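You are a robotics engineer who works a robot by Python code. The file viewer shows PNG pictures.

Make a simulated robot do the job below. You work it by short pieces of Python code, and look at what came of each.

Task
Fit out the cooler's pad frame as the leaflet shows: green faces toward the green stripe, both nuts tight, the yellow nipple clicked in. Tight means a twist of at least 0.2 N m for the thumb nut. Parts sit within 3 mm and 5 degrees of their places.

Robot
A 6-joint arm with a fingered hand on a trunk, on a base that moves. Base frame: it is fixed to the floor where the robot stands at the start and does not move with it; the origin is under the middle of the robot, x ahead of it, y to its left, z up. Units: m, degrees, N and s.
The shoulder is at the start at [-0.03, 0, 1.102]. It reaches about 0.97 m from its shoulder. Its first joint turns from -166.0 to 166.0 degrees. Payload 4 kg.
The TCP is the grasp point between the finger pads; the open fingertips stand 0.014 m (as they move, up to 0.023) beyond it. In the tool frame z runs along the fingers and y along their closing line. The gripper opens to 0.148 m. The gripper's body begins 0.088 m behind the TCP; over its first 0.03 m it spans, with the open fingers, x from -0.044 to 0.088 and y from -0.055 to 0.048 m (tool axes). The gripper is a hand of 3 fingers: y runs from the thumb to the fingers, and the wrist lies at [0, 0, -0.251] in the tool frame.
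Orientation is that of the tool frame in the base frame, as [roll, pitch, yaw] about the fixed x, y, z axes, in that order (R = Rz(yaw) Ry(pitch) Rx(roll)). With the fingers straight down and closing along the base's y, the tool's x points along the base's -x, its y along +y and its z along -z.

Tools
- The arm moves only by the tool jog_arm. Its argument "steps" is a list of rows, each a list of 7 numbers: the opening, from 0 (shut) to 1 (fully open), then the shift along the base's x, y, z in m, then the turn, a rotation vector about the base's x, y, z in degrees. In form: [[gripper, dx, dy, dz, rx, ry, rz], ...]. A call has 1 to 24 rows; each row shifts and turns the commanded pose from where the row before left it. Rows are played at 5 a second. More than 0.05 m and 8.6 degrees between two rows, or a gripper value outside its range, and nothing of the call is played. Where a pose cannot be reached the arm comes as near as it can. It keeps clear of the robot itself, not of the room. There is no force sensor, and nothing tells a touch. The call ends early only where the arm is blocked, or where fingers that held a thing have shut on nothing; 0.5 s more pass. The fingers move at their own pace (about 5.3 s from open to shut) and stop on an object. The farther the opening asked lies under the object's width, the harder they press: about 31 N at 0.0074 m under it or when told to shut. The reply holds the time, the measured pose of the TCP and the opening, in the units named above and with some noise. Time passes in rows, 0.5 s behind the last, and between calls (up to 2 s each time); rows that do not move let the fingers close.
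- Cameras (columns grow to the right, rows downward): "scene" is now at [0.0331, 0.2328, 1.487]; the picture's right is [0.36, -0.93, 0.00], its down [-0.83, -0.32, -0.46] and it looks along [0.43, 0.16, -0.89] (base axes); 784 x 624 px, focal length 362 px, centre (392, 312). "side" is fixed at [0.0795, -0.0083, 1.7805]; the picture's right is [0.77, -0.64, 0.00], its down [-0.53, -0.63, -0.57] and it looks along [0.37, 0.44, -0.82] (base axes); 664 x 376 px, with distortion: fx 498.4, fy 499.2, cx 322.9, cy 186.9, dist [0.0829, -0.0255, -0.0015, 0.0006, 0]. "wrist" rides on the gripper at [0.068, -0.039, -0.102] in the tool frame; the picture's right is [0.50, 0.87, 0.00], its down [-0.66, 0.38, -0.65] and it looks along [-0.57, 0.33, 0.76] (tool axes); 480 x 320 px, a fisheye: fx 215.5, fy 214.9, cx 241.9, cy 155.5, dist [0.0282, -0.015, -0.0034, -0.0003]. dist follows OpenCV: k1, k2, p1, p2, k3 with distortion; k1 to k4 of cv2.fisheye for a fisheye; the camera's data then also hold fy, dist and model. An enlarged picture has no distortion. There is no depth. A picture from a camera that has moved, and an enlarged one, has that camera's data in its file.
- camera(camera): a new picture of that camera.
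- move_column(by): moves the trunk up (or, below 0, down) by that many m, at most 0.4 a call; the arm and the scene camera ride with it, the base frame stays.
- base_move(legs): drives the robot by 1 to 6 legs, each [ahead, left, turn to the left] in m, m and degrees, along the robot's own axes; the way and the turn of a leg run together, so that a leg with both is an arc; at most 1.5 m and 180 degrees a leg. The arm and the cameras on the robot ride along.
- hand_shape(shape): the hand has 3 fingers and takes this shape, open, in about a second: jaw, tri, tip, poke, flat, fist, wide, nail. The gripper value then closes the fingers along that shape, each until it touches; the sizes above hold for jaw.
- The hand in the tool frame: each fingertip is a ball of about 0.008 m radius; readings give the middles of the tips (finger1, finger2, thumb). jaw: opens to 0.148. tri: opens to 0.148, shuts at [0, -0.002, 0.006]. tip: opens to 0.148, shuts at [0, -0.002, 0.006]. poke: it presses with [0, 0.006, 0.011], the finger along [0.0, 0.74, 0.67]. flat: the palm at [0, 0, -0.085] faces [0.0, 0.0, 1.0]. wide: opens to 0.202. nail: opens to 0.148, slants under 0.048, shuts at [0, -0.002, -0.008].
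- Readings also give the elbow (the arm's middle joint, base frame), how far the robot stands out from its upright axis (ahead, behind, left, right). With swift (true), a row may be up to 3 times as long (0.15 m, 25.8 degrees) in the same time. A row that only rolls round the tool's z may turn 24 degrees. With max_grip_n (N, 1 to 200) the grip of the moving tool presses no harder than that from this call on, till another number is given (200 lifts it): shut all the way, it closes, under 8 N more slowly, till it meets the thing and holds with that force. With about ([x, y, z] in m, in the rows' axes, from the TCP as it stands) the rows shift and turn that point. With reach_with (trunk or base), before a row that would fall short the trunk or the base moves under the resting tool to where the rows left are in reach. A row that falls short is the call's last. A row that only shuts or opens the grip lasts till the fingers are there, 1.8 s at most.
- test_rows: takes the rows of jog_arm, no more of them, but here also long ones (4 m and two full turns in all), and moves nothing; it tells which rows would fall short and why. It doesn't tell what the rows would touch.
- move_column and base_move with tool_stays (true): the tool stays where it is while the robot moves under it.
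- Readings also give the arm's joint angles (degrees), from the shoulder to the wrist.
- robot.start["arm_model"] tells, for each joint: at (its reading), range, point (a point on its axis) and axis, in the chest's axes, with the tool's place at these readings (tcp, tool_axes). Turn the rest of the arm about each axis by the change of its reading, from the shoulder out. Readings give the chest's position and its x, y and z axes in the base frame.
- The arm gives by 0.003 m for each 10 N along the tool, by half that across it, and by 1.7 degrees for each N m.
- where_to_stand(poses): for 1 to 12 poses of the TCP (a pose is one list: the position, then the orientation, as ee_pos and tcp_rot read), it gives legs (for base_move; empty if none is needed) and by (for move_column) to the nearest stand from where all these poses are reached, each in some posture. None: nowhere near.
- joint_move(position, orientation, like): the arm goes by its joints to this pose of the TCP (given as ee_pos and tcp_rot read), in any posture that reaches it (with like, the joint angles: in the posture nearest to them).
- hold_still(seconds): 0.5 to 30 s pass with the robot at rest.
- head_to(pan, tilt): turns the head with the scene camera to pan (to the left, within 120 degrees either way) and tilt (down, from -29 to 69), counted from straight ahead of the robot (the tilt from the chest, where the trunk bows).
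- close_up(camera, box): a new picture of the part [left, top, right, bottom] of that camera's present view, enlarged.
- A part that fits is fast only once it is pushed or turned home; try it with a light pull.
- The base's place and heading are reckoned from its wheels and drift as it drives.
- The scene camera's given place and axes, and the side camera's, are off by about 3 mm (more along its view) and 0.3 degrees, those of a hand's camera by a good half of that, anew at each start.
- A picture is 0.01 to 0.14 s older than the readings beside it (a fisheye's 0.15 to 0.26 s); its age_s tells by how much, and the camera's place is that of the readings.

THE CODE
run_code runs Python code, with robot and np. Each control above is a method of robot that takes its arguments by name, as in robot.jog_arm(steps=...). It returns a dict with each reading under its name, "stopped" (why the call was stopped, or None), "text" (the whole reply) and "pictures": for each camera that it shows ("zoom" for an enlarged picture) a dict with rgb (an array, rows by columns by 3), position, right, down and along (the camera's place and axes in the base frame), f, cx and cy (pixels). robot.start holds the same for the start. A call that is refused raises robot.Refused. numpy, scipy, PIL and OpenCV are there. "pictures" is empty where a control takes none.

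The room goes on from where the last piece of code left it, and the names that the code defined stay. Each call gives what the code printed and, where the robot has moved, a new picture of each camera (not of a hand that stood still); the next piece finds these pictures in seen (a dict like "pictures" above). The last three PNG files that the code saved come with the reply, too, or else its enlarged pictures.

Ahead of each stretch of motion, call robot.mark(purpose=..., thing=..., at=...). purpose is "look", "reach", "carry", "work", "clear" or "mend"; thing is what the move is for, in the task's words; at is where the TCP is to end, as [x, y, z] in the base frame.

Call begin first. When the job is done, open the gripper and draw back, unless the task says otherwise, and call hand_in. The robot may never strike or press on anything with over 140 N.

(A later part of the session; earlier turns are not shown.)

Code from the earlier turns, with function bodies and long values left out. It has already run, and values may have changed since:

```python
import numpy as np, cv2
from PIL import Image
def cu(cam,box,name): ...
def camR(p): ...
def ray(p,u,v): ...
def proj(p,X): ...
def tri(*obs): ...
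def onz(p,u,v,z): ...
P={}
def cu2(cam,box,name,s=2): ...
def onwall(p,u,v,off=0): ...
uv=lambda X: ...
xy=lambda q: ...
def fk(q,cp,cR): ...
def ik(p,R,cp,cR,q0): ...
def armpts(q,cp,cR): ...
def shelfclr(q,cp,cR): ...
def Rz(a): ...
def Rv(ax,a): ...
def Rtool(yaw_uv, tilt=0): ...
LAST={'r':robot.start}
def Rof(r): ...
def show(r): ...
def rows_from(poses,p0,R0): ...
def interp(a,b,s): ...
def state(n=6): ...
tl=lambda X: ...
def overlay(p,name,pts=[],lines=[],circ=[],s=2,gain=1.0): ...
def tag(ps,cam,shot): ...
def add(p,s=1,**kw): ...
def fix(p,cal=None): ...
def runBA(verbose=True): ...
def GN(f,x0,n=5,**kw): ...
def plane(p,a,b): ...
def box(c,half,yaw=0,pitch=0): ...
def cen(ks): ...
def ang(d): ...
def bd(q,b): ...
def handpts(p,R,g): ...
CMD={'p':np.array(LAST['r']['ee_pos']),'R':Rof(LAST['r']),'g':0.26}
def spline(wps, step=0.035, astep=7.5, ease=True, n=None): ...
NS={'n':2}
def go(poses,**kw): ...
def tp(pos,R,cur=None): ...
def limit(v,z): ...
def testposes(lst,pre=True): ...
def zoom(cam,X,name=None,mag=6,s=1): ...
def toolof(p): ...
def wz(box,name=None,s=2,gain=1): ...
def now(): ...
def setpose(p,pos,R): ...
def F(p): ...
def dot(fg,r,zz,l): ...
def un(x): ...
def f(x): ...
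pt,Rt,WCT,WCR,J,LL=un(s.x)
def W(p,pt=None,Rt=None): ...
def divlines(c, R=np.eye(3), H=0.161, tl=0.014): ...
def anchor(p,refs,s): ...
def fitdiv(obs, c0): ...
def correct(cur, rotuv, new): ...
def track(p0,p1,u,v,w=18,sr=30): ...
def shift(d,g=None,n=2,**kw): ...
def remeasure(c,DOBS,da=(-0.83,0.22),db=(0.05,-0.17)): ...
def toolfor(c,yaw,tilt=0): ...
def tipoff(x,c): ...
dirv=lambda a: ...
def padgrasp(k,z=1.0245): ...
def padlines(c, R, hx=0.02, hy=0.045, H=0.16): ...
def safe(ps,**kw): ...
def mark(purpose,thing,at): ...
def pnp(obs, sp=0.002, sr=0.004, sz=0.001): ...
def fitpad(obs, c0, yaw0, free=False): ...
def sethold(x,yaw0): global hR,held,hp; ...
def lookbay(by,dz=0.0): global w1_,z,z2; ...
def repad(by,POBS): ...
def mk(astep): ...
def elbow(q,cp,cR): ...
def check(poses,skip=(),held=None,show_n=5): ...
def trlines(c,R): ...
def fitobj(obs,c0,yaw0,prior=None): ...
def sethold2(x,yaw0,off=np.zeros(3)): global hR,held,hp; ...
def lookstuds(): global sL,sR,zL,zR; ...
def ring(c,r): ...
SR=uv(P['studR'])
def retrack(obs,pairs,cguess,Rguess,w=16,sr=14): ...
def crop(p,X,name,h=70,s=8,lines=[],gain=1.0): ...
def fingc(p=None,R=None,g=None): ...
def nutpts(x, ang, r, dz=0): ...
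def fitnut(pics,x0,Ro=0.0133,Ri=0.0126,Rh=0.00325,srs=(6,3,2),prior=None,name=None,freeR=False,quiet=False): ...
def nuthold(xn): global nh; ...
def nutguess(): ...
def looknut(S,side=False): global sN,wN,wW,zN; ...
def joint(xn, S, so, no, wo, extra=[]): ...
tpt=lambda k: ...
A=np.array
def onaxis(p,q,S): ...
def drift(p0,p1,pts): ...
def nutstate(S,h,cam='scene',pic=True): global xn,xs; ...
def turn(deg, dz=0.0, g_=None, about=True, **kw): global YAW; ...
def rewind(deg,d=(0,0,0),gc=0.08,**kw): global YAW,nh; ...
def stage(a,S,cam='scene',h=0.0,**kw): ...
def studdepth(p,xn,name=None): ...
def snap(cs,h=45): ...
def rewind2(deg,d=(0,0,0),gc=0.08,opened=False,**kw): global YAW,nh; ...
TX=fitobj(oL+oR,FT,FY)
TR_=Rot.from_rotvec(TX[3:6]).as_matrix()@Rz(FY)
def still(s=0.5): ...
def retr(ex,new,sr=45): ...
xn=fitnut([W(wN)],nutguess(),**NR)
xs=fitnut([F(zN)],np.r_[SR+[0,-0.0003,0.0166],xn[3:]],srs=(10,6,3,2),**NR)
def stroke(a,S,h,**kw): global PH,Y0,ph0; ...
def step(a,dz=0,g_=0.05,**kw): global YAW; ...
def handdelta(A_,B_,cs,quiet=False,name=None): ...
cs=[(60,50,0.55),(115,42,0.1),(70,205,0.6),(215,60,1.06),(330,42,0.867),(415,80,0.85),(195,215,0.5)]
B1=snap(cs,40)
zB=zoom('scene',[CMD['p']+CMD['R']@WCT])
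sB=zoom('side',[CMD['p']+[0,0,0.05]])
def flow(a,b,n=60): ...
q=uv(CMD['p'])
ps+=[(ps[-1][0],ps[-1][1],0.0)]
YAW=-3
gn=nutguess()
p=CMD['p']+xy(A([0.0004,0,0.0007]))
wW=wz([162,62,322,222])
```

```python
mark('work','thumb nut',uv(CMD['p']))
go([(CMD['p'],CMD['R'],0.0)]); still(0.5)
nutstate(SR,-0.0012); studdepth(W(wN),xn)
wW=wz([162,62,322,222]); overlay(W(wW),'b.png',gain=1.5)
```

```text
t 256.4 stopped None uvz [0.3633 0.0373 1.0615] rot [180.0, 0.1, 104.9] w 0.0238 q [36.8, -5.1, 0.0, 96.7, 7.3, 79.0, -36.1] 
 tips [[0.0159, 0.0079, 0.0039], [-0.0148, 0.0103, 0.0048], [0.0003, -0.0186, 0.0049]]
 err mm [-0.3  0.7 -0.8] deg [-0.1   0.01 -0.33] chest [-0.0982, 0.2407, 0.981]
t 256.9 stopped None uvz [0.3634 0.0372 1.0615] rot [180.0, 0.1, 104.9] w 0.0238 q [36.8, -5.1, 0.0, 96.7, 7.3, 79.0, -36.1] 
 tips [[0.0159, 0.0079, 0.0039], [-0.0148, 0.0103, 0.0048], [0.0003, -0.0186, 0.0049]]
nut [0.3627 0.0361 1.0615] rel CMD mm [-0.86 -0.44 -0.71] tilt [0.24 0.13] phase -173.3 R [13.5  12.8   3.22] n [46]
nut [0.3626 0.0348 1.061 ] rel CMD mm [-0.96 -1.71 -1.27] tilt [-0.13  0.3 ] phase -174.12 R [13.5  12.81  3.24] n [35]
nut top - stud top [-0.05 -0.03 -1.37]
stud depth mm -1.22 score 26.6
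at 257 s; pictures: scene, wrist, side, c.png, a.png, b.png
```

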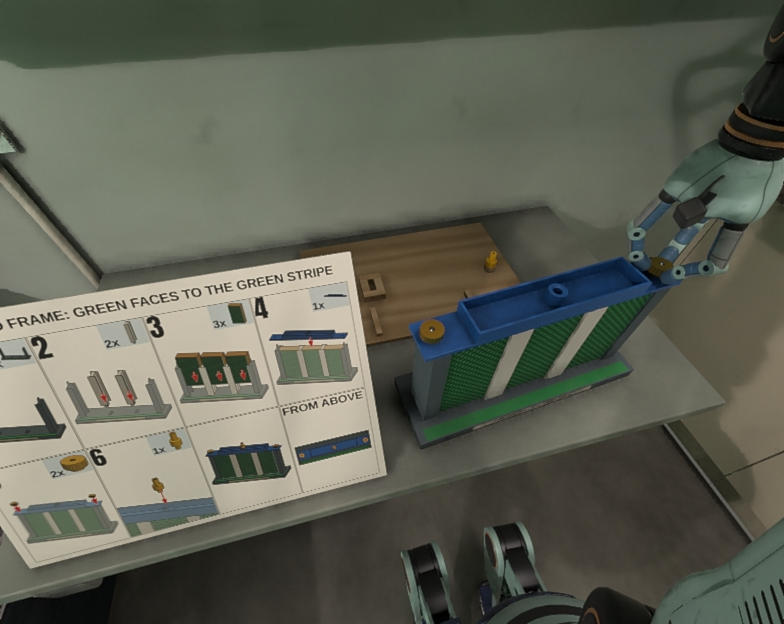

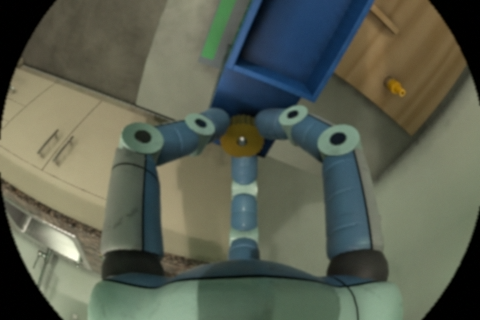

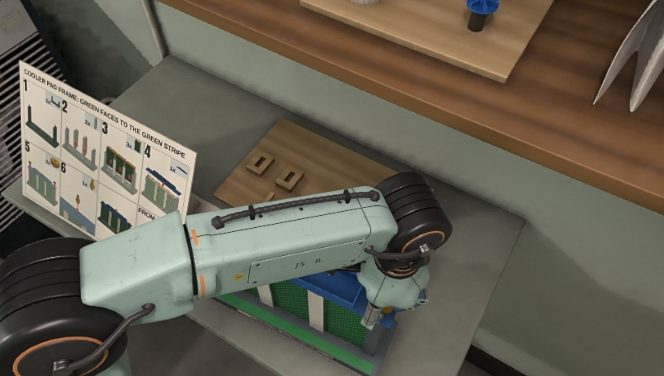

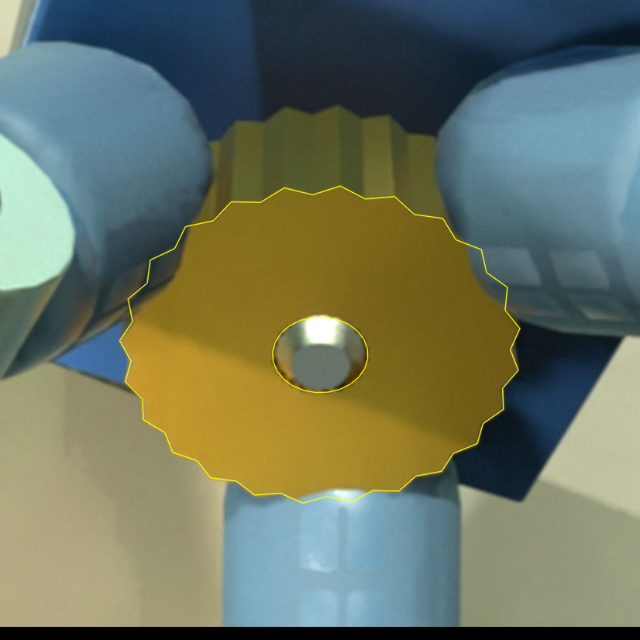

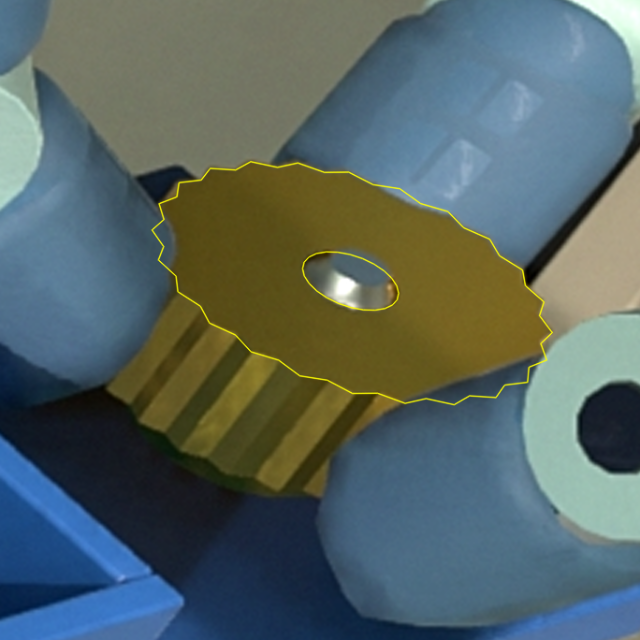

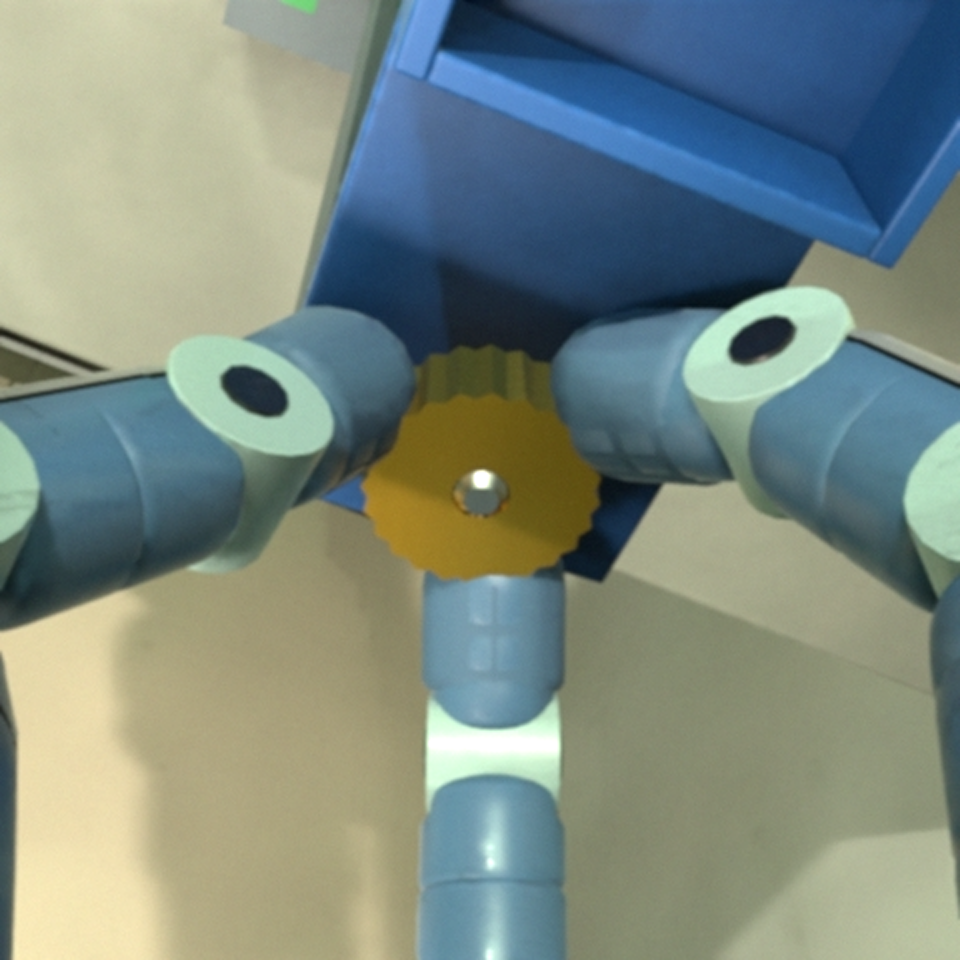

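```python
def step(a,S,dz=0,g_=0.0,cam='scene',**kw):
    global YAW
    p0=np.degrees(xn[5]); s0=np.degrees(xs[5]); n=int(np.ceil(a/8.5)); p=CMD['p']+[0,0,dz]
    go([(p,Rtool(YAW-a*(i+1)/n),g_) for i in range(n)],**kw); YAW-=a; still(0.5)
    nutstate(S,-0.0012,cam=cam); studdepth(W(wN),xn)
    adv=(p0-np.degrees(xn[5])+0.7)%15-0.7; print('YAW',YAW,'nut advanced',round(adv,2),'world',round((s0-np.degrees(xs[5])+0.7)%15-0.7,2),'yaw err',round((LAST['r']['tcp_rot'][2]-108.23-YAW+180)%360-180,2)); return adv
for i in range(3):
    adv=step(14,SR)
wW=wz([162,62,322,222]); overlay(W(wW),'b.png',gain=1.5)
```

```text
t 257.8 stopped None uvz [0.3636 0.0366 1.0614] rot [-179.9, 0.0, 91.2] w 0.0238 q [36.8, -5.0, 0.0, 96.6, 7.2, 79.0, -22.4] 
 tips [[0.0153, 0.0059, 0.0046], [-0.0139, 0.0111, 0.0045], [0.0003, -0.0186, 0.0049]]
 err mm [ 0.   0.1 -0.9] deg [ 0.03  0.1  -0.03] chest [-0.0982, 0.2406, 0.981]
t 258.3 stopped None uvz [0.3635 0.0367 1.0614] rot [-179.9, 0.0, 91.3] w 0.0241 q [36.8, -5.0, 0.0, 96.6, 7.2, 79.0, -22.5] 
 tips [[0.0153, 0.0072, 0.0049], [-0.0139, 0.0111, 0.0045], [0.0003, -0.0186, 0.0049]]
nut [0.3626 0.0366 1.0616] rel CMD mm [-0.98  0.04 -0.66] tilt [ 0.   -0.38] phase 179.61 R [13.5  12.8   3.24] n [53]
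nut [0.3632 0.0342 1.0602] rel CMD mm [-0.42 -2.37 -2.02] tilt [-0.34 -0.83] phase 178.93 R [13.5  12.81  3.14] n [31]
nut top - stud top [ 0.06  0.03 -1.57]
stud depth mm -1.22 score 35.9
YAW -17 nut advanced 7.1 world 6.95 yaw err 0.07
t 259.1 stopped None uvz [0.362  0.0367 1.0606] rot [-179.9, 0.1, 77.2] w 0.024 q [36.8, -5.0, 0.0, 96.6, 7.1, 79.0, -8.3] 
 tips [[0.0153, 0.0072, 0.0049], [-0.0139, 0.0111, 0.0045], [0.0003, -0.0186, 0.0049]]
 err mm [-1.5  0.2 -1.7] deg [-0.03  0.14 -0.03] chest [-0.0983, 0.2406, 0.981]
t 259.6 stopped None uvz [0.3621 0.0368 1.0606] rot [-179.8, 0.1, 77.3] w 0.024 q [36.8, -5.0, 0.0, 96.6, 7.1, 79.0, -8.4] 
 tips [[0.0153, 0.0072, 0.0049], [-0.0134, 0.0098, 0.005], [0.0003, -0.0186, 0.0049]]
nut [0.3624 0.0367 1.0616] rel CMD mm [-1.13  0.19 -0.64] tilt [ 0.08 -0.09] phase 165.62 R [13.5  12.8   3.24] n [56]
nut [0.363  0.0344 1.0605] rel CMD mm [-0.62 -2.17 -1.74] tilt [ 0.42 -0.4 ] phase 165.28 R [13.5  12.79  3.28] n [28]
nut top - stud top [-0.01 -0.   -1.48]
stud depth mm -1.28 score 27.3
YAW -31 nut advanced 13.99 world 13.65 yaw err 0.07
t 260.3 stopped None uvz [0.3622 0.0368 1.0606] rot [-179.9, 0.2, 63.4] w 0.024 q [36.7, -5.0, 0.0, 96.6, 7.0, 79.0, 5.5] 
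 tips [[0.0153, 0.0072, 0.0049], [-0.0134, 0.0098, 0.005], [0.0003, -0.0186, 0.0049]]
 err mm [-1.4  0.2 -1.7] deg [-0.07  0.21  0.17] chest [-0.0989, 0.2416, 0.9794]
t 260.8 stopped None uvz [0.3622 0.0368 1.0606] rot [-179.9, 0.2, 63.4] w 0.024 q [36.7, -5.0, 0.0, 96.6, 7.0, 79.0, 5.5] 
 tips [[0.0153, 0.0072, 0.0049], [-0.0146, 0.01, 0.005], [0.0003, -0.0186, 0.0049]]
nut [0.3624 0.0367 1.0615] rel CMD mm [-1.15  0.13 -0.71] tilt [-0.08 -0.13] phase 152.56 R [13.5  12.8   3.23] n [56]
nut [0.364  0.0338 1.0604] rel CMD mm [ 0.45 -2.77 -1.84] tilt [0.49 4.31] phase 150.7 R [13.5  12.8   3.23] n [15]
nut top - stud top [ 0.52  0.31 -0.89]
stud depth mm -1.28 score 29.2
YAW -45 nut advanced 13.06 world -0.42 yaw err 0.17
at 261 s; pictures: scene, wrist, side, c.png, a.png, b.png
```

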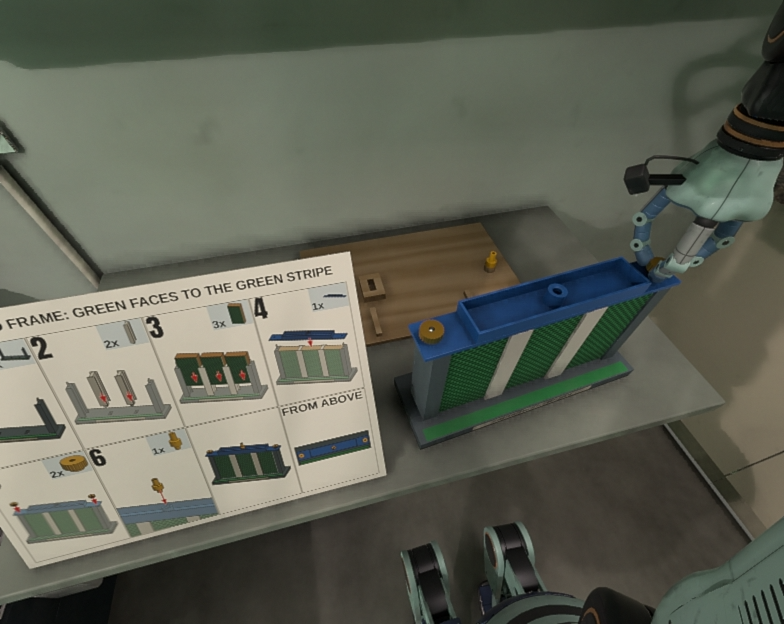

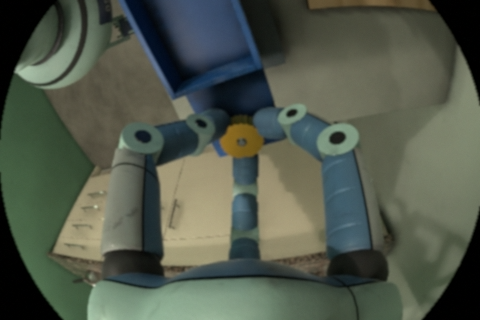

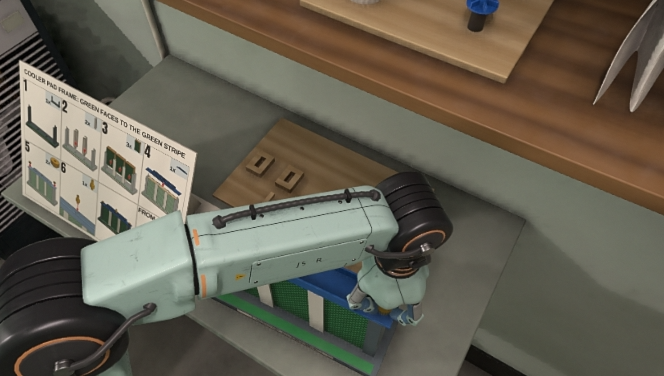

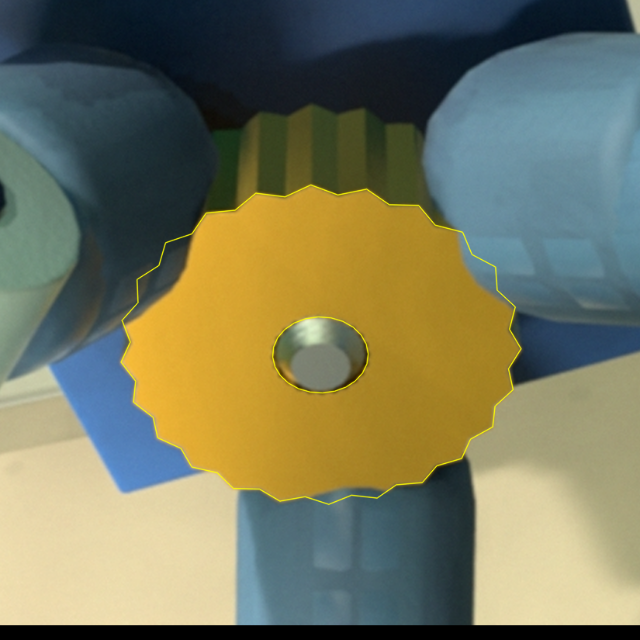

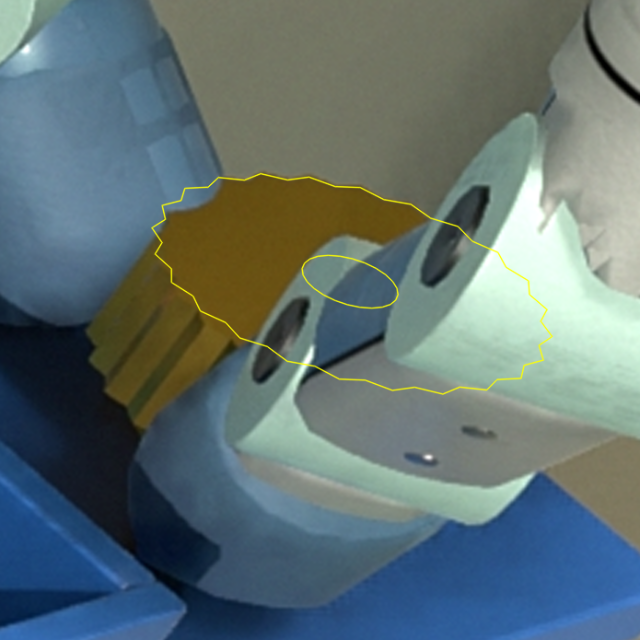

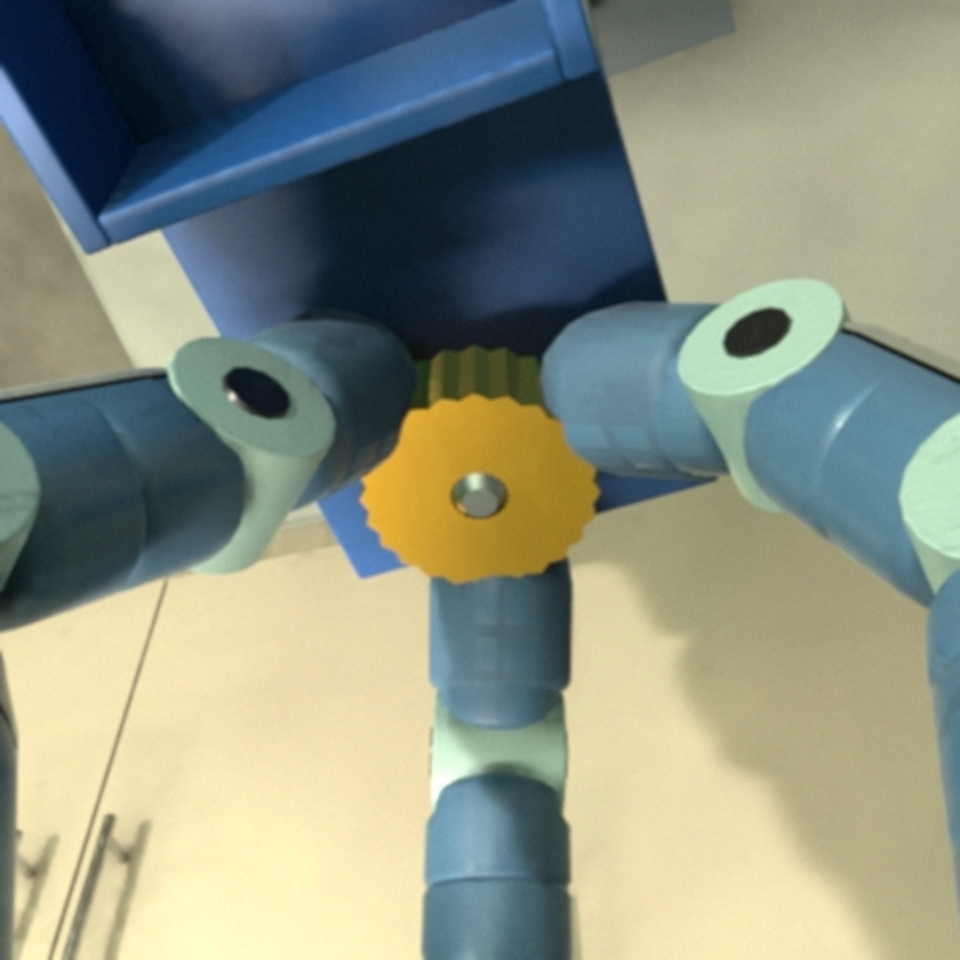

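```python
A2=snap(cs,40); zA2=zoom('scene',[CMD['p']+CMD['R']@WCT]); sA2=zoom('side',[CMD['p']+[0,0,0.05]])
handdelta(A2,B1,cs)
Image.fromarray(flow(zA2,zB)).save('a.png'); Image.fromarray(flow(sA2,sB)).save('b.png')
```

```text
(60, 50, 0.55) 8 [2.9  4.27] [2.49 2.12]
(115, 42, 0.1) 14 [5.34 8.26] [1.04 1.59]
(70, 205, 0.6) 10 [11.02  3.13] [1.55 0.36]
(215, 60, 1.06) 3 [ 6.58 -6.16] [0.42 2.02]
(330, 42, 0.867) 1 [ 1.51 -5.49] [0. 0.]
(415, 80, 0.85) 5 [ 0.05 -2.59] [1.35 2.09]
(195, 215, 0.5) 1 [13.43  3.67] [0. 0.]
hand moved mm [-1.33 -0.37  0.66] deg [ 0.132  0.007 -0.719] mad 0.16
at 261 s; pictures: a.png, b.png
```

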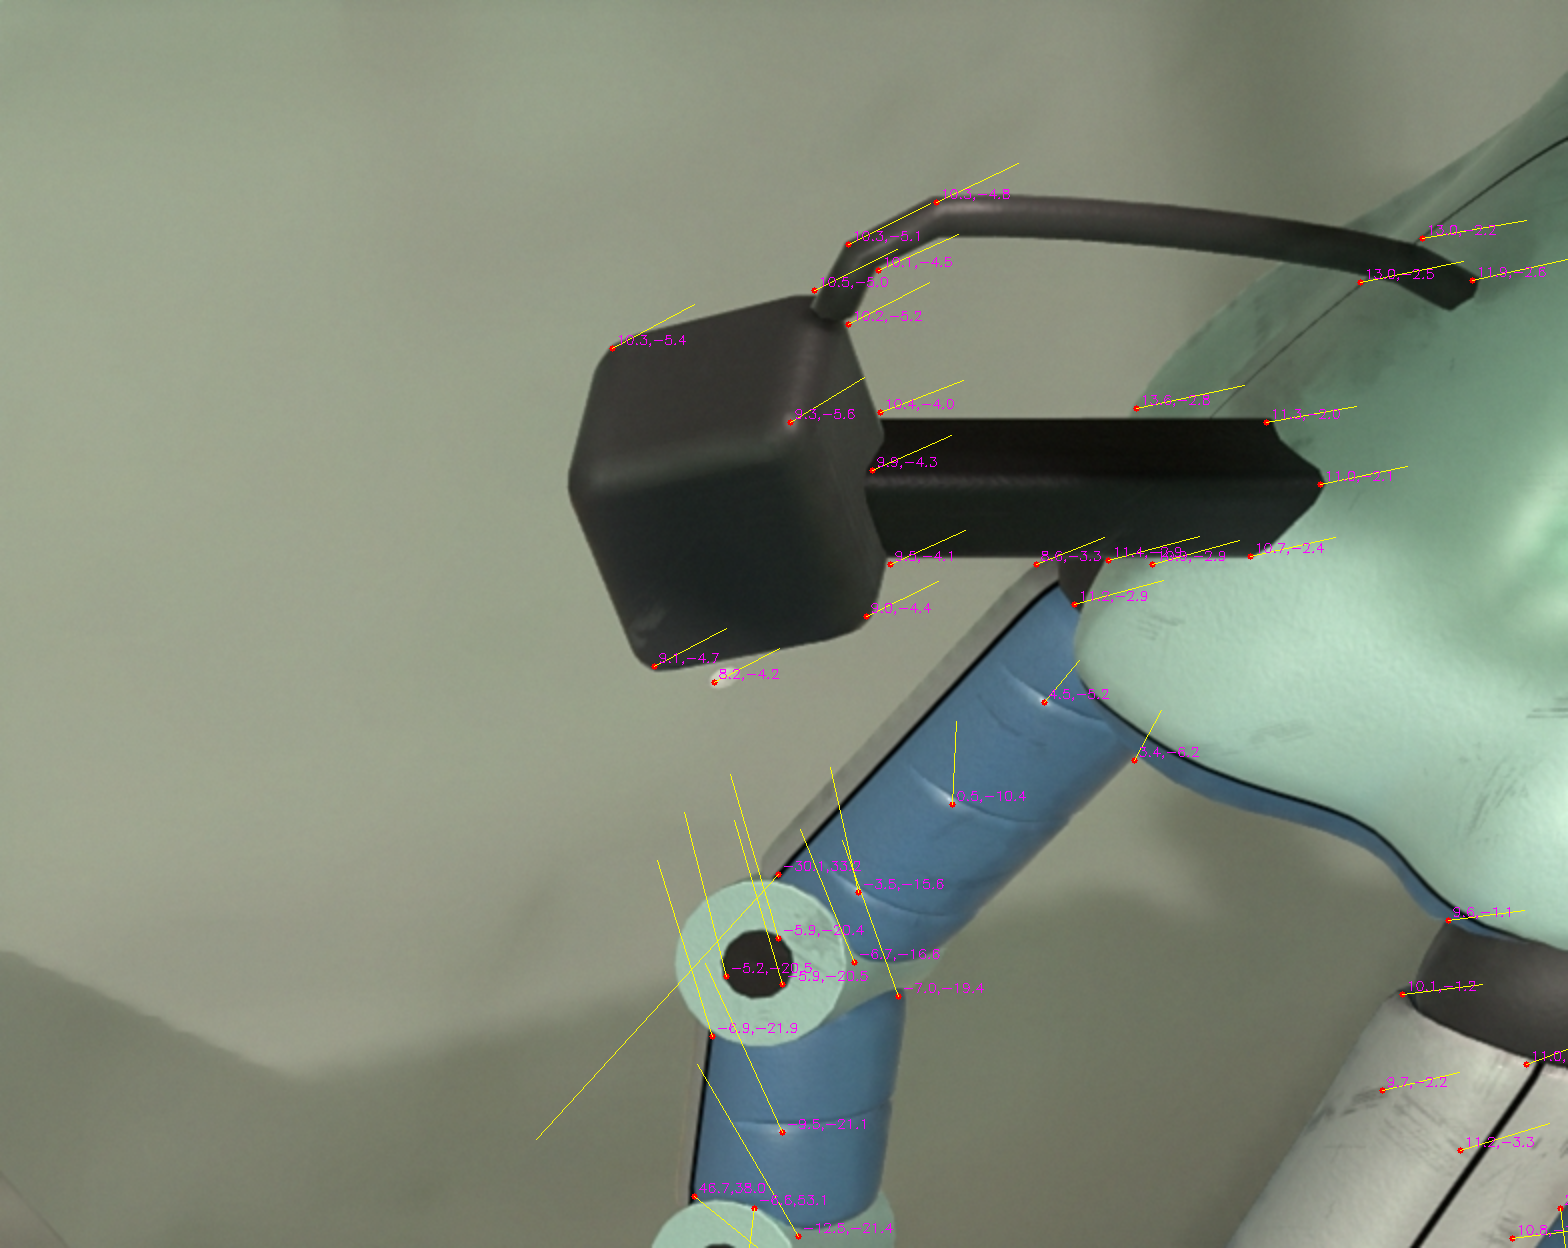

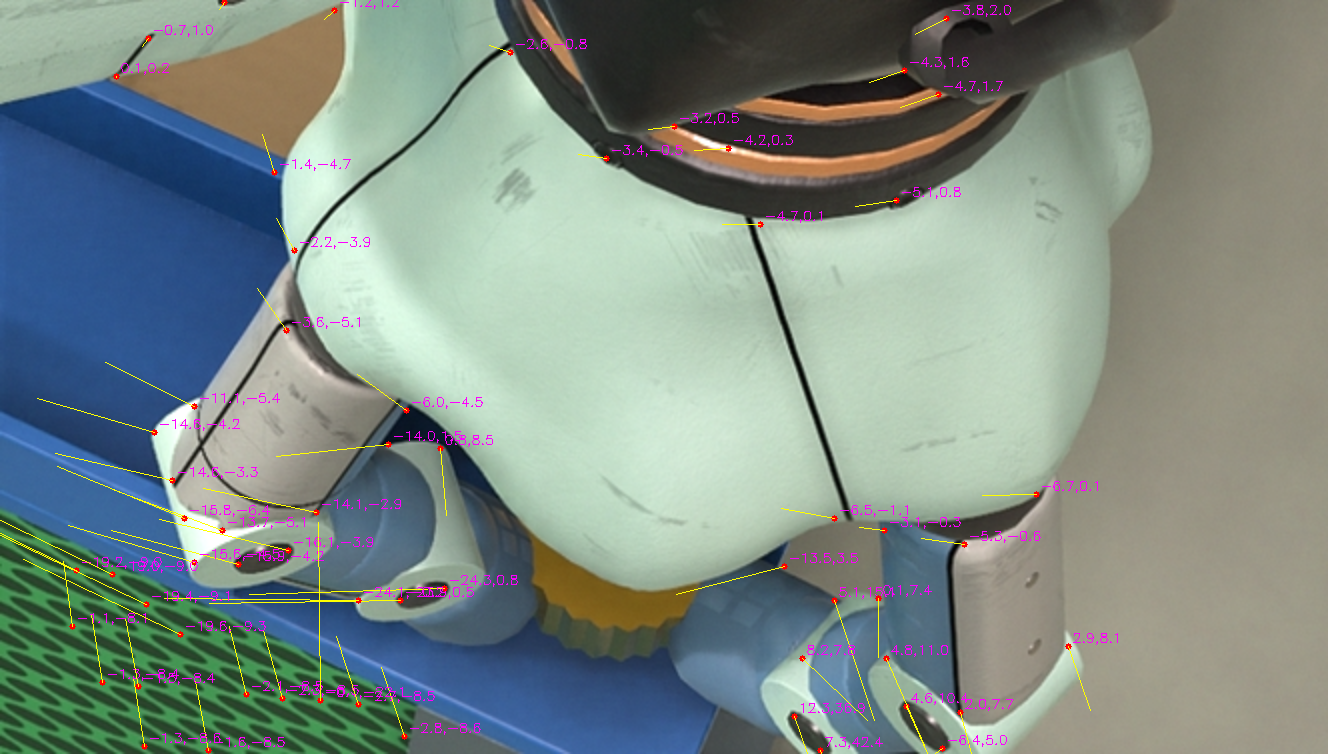

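```python
step(13,SR)
cs=[(70,70,0.55),(110,60,0.1),(85,235,0.6),(190,60,1.06),(300,42,0.867),(400,50,0.85),(200,215,0.5),(290,215,0.5)]
A3=snap(cs,40)
mark('clear','thumb nut',uv(CMD['p'])+[0,0,0.02])
go([(CMD['p'],CMD['R'],0.2)]); still(0.5)
B3=snap(cs,40)
nutstate(SR,-0.0012,pic=False); studdepth(W(wN),xn)
handdelta(A3,B3,cs,name='b.png')
```

```text
time: 262.3
ee_pos: [0.3328, 0.1501, 1.0676]
tcp_rot: [180.0, 0.1, 49.8]
grip_width: 0.0001
shape: jaw
fingertips: [[-0.0119, 0.0076, -0.0031], [-0.0069, -0.0127, 0.0023], [-0.0002, 0.0031, 0.0023]]
joint angles: [36.8, -5.1, 0.0, 95.7, 7.1, 80.0, 19.3]
elbow: [0.0088, 0.2703, 1.3418]
joints allow a turn about the tool's z of: [150.0, -190.0]
trunk travel left (down, up): [-0.124, 0.193]
robot x, y, heading: [-0.0335, 0.2589, 16.4]
stands out: [0.381, 0.317, 0.349, 0.264]
chest position: [-0.0987, 0.2409, 0.9812]
chest axes: [[0.9386, 0.2769, -0.2057], [-0.2831, 0.9591, -0.0006], [0.1971, 0.0588, 0.9786]]
head pan, tilt: [-12.1, 50.0]
stopped in row 2: the held thing left the tool; the commanded pose is now the measured one
t 262.3 stopped stopped in row 2: the held thing left the tool; the commanded pose is now the measured one uvz [0.363  0.0385 1.0676] rot [180.0, 0.1, 49.8] w 0.0001 q [36.8, -5.1, 0.0, 95.7, 7.1, 80.0, 19.3] 
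 tips [[-0.0119, 0.0076, -0.0031], [-0.0069, -0.0127, 0.0023], [-0.0002, 0.0031, 0.0023]]
 err mm [-0.5  2.   5.3] deg [-0.05  0.09 -0.43] chest [-0.0987, 0.2409, 0.9812]
t 263.1 stopped None uvz [0.363  0.0384 1.0677] rot [180.0, 0.1, 49.8] w 0.0001 q [36.8, -5.1, 0.0, 95.7, 7.1, 80.0, 19.3] 
 tips [[-0.0102, 0.0068, -0.0029], [-0.0069, -0.0127, 0.0023], [-0.0002, 0.0031, 0.0023]]
nut [0.3623 0.0354 1.0597] rel CMD mm [-1.3  -1.12 -2.53] tilt [ 1.93 -6.13] phase 141.37 R [13.5  12.8   3.25] n [19]
nut [0.3623 0.0371 1.0623] rel CMD mm [-1.29  0.58  0.1 ] tilt [-0.02 -6.08] phase 145.29 R [13.5  12.82  3.24] n [28]
nut top - stud top [ 0.72  0.43 -1.38]
stud depth mm 1.22 score 0.5
YAW -58 nut advanced 11.2 world 5.42 yaw err -0.43
t 269.9 stopped None uvz [0.3617 0.0424 1.0666] rot [-179.4, -0.1, 49.3] w 0.0288 q [36.7, -5.1, 0.0, 96.0, 7.5, 80.1, 19.7] 
 tips [[0.0191, 0.0131, 0.0056], [-0.0122, -0.0068, -0.0024], [0.0, -0.0167, 0.0028]]
 err mm [-1.9  5.9  4.3] deg [ 0.56  0.23 -0.92] chest [-0.0993, 0.242, 0.9809]
t 270.4 stopped None uvz [0.3632 0.0334 1.0653] rot [-179.7, 0.0, 49.6] w 0.0562 q [37.1, -4.8, 0.0, 95.7, 7.2, 79.9, 19.0] 
 tips [[0.0186, 0.0112, 0.0056], [-0.0429, 0.0429, 0.0077], [0.0, -0.0272, 0.0073]]
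nut [0.3629 0.0376 1.0625] rel CMD mm [-0.69  1.11  0.2 ] tilt [ 3.34 -5.72] phase 140.78 R [13.5  12.81  3.19] n [16]
nut [0.3634 0.0333 1.0598] rel CMD mm [-0.16 -3.18 -2.45] tilt [ 2.94 -8.31] phase 150.76 R [13.5  12.79  3.23] n [18]
nut top - stud top [-0.11 -0.07 -1.46]
stud depth mm 1.18 score 0.5
(70, 70, 0.55) 13 [-7.03 -3.51] [11.46 12.18]
(110, 60, 0.1) 14 [-6.97 -3.13] [2.02 4.07]
(85, 235, 0.6) 1 [-3.31  1.68] [0. 0.]
(190, 60, 1.06) 1 [-50.32 -13.56] [0. 0.]
(300, 42, 0.867) 3 [-4.56 -7.87] [0.99 0.74]
(400, 50, 0.85) 3 [  3.44 -19.46] [0.8  2.76]
(200, 215, 0.5) 4 [-5.23  3.53] [69.16 33.59]
(290, 215, 0.5) 7 [-3.07  1.71] [48.91 69.97]
hand moved mm [ 2.48 -5.38 -4.8 ] deg [0.001 0.123 0.085] mad 1.42
at 271 s; pictures: scene, wrist, side, c.png, a.png, b.png
```

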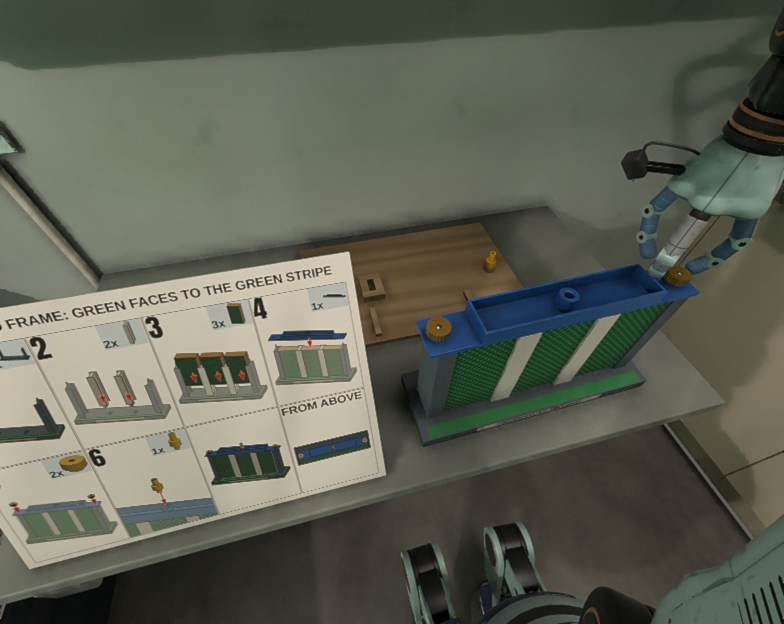

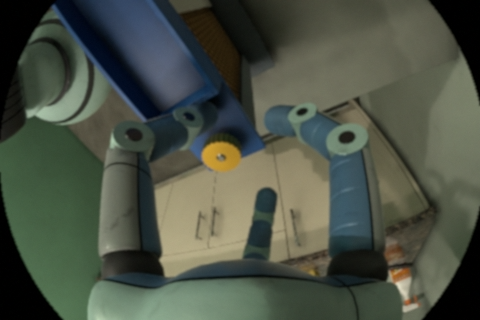

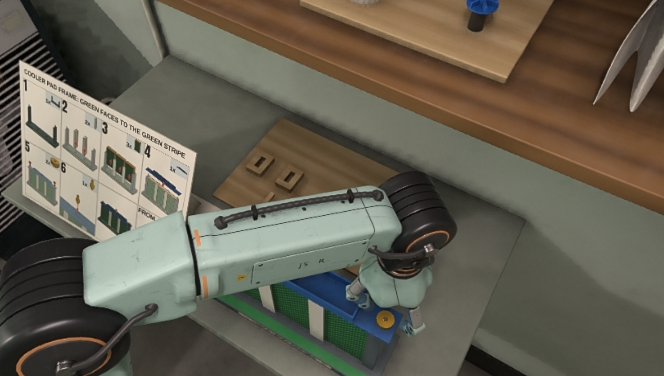

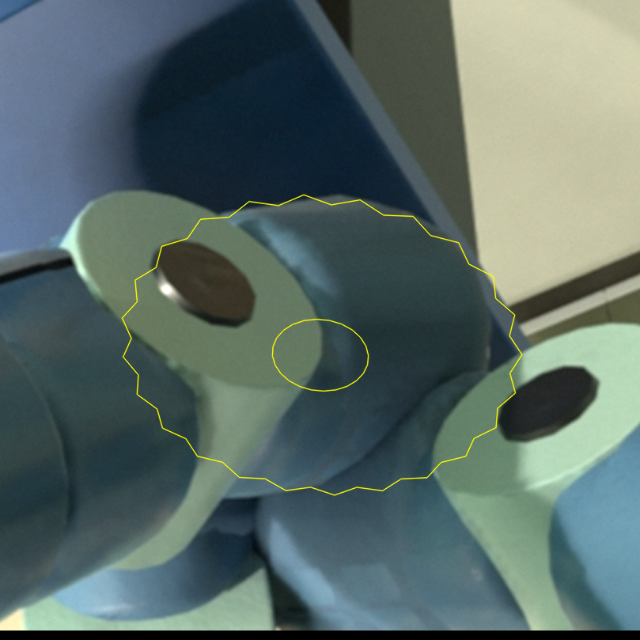

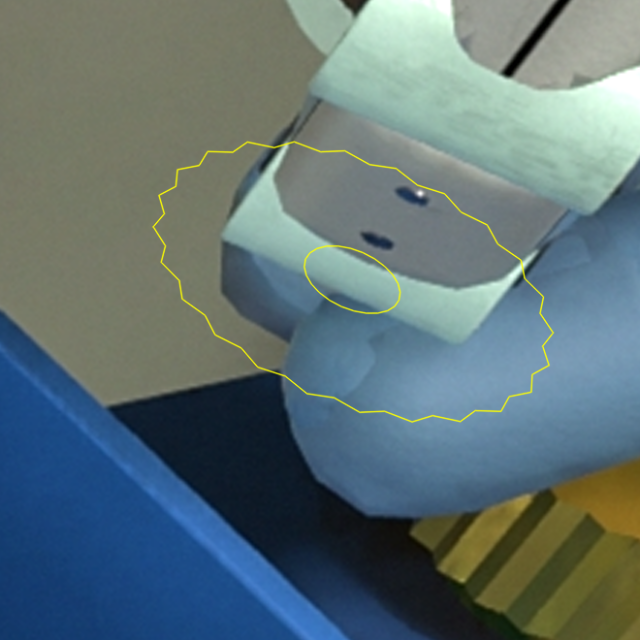

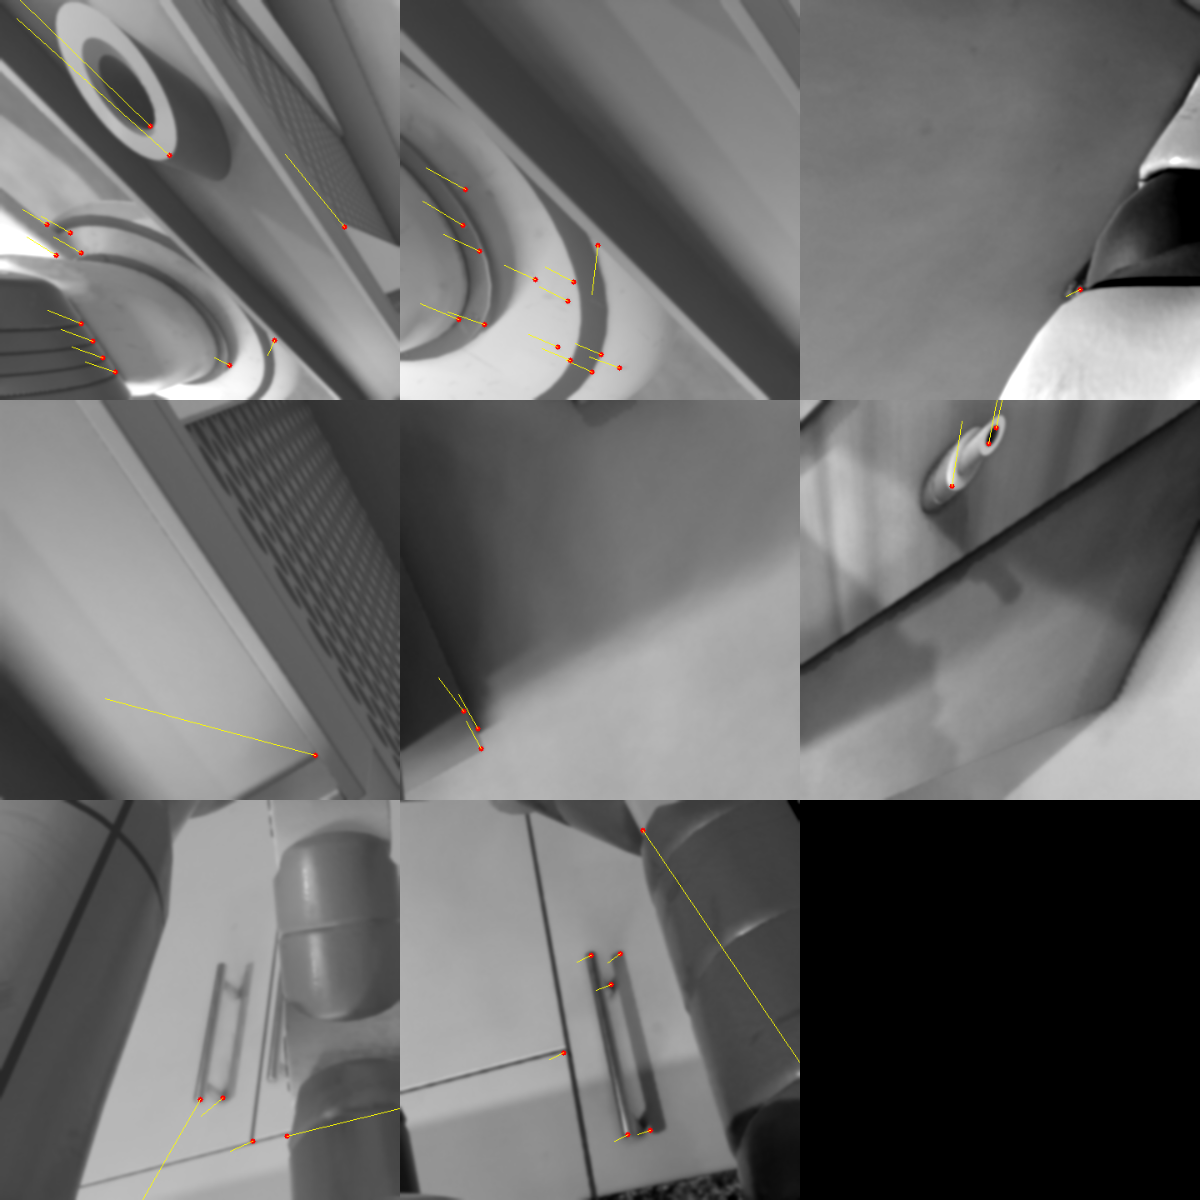

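```python
print(LAST['r']['text'])
def cu(cam,box,name=None,s=2,gain=1.5):
    z=dict(robot.close_up(camera=cam,box=box)['pictures']['zoom']); tag([z],cam,NS['n'] if cam!='side' else 0)
    if name: overlay(z,name,s=s,gain=gain)
    return z
c1=cu('scene',[380,200,720,470]); c2=cu('side',[190,216,472,376]); c3=cu('wrist',[110,10,330,230],'c.png')
overlay(F(c1),'a.png',lines=trlines(TX[:3],TR_),gain=1.6); overlay(F(c2),'b.png',lines=trlines(TX[:3],TR_),gain=1.5)
print({k:uv(v).round(4).tolist() for k,v in P.items()})
```

```text
time: 270.4
ee_pos: [0.3345, 0.1453, 1.0653]
tcp_rot: [-179.7, 0.0, 49.6]
grip_width: 0.0562
shape: jaw
fingertips: [[0.0186, 0.0112, 0.0056], [-0.0429, 0.0429, 0.0077], [0.0, -0.0272, 0.0073]]
joint angles: [37.1, -4.8, 0.0, 95.7, 7.2, 79.9, 19.0]
elbow: [0.0076, 0.2662, 1.3405]
trunk travel left (down, up): [-0.124, 0.193]
robot x, y, heading: [-0.0333, 0.2585, 16.4]
stands out: [0.388, 0.317, 0.346, 0.29]
chest position: [-0.0985, 0.2392, 0.9802]
chest axes: [[0.9386, 0.2767, -0.2063], [-0.2824, 0.9593, 0.0016], [0.1984, 0.0567, 0.9785]]
head pan, tilt: [-12.1, 50.0]
{'s1_bl': [0.3591, 0.2504, 0.8781], 's1_br': [0.3602, 0.2377, 0.8781], 's1_fl': [0.3286, 0.2477, 0.8781], 's1_fr': [0.3297, 0.2351, 0.8781], 's2_bl': [0.3684, 0.1464, 0.8781], 's2_br': [0.3696, 0.1338, 0.8781], 's2_fl': [0.3379, 0.1437, 0.8781], 's2_fr': [0.339, 0.1312, 0.8781], 'studL': [0.335, 0.3473, 1.0616], 'studR': [0.3632, 0.0339, 1.0617], 'pL_bl': [0.3553, 0.3561, 1.0392], 'pL_br': [0.3565, 0.3427, 1.0392], 'pL_fl': [0.3135, 0.3523, 1.0392], 'pL_fr': [0.3146, 0.3388, 1.0392], 'pR_bl': [0.3834, 0.0426, 1.0392], 'pR_br': [0.3847, 0.029, 1.0392], 'pR_fl': [0.3417, 0.039, 1.0391], 'pR_fr': [0.3429, 0.0256, 1.0391], 'fR_f_in': [0.3378, 0.0467, 1.0394], 'fR_f_out': [0.3399, 0.0251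, 1.0394], 'fR_b_in': [0.3861, 0.0509, 1.0394], 'fR_b_out': [0.388, 0.0292, 1.0394], 'fR_f_in_bot': [0.3376, 0.0463, 0.8781], 'fR_f_out_bot': [0.3394, 0.0249, 0.8781], 'fL_f_in': [0.3123, 0.3305, 1.0394], 'fL_f_out': [0.3103, 0.3522, 1.0394], 'fL_b_in': [0.3604, 0.3348, 1.0394], 'fL_b_out': [0.3585, 0.3564, 1.0394], 'fL_b_in_bot': [0.3576, 0.3347, 0.8781], 'd1_bl': [0.6106, 0.4625, 1.0435], 'd1_br': [0.6108, 0.4344, 1.0435], 'd1_fl': [0.5626, 0.4626, 1.0436], 'd1_fr': [0.5626, 0.4347, 1.0435], 'd1w_fl': [0.5658, 0.4543, 1.0434], 'd1w_fr': [0.5658, 0.4427, 1.0434], 'd1w_br': [0.6073, 0.4428, 1.0434], 'd2_bl': [0.6106, 0.3822, 1.0436], 'd2_br': [0.6105, 0.3542, 1.0436], 'd2_fl': [0.5624, 0.3823, 1.0436], 'd2_fr': [0.5624, 0.3543, 1.0435], 'd2w_fl': [0.5657, 0.374, 1.0434], 'd2w_fr': [0.5656, 0.3624, 1.0434], 'd2w_br': [0.6073, 0.3627, 1.0434], 'A_bl': [0.5231, 0.4898, 1.0271], 'A_br': [0.5502, 0.4045, 1.0271], 'A_fr': [0.5131, 0.3927, 1.0271], 'B_bl': [0.5962, 0.3303, 1.0271], 'B_br': [0.5906, 0.2912, 1.0271], 'B_fl': [0.5073, 0.3427, 1.0271], 'B_fr': [0.5022, 0.3036, 1.0271], 'C_bl': [0.6368, 0.2343, 1.0271], 'C_br': [0.6553, 0.199, 1.0271], 'C_fl': [0.558, 0.1926, 1.0271], 'C_fr': [0.5766, 0.1578, 1.0271], 'C_fl_bot': [0.558, 0.1926, 0.8694], 'C_fr_bot': [0.5774, 0.1577, 0.867], 'B_br_bot': [0.5904, 0.2912, 0.869], 'B_fr_bot': [0.5029, 0.3038, 0.8682], 'nut1': [0.5171, 0.2352, 0.8827], 'nut2': [0.6552, 0.1031, 0.8827], 'nip': [0.5863, 0.1276, 0.9102], 't_holeR': [0.7096, 0.1113, 0.8731], 't_br': [0.7325, 0.0933, 0.8746], 't_fr': [0.6834, 0.0935, 0.8742], 't_box_bl': [0.7339, 0.3839, 0.8918], 'tray_br': [0.7355, 0.0828, 0.8675]}
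at 271 s; pictures: c.png, a.png, b.png
```

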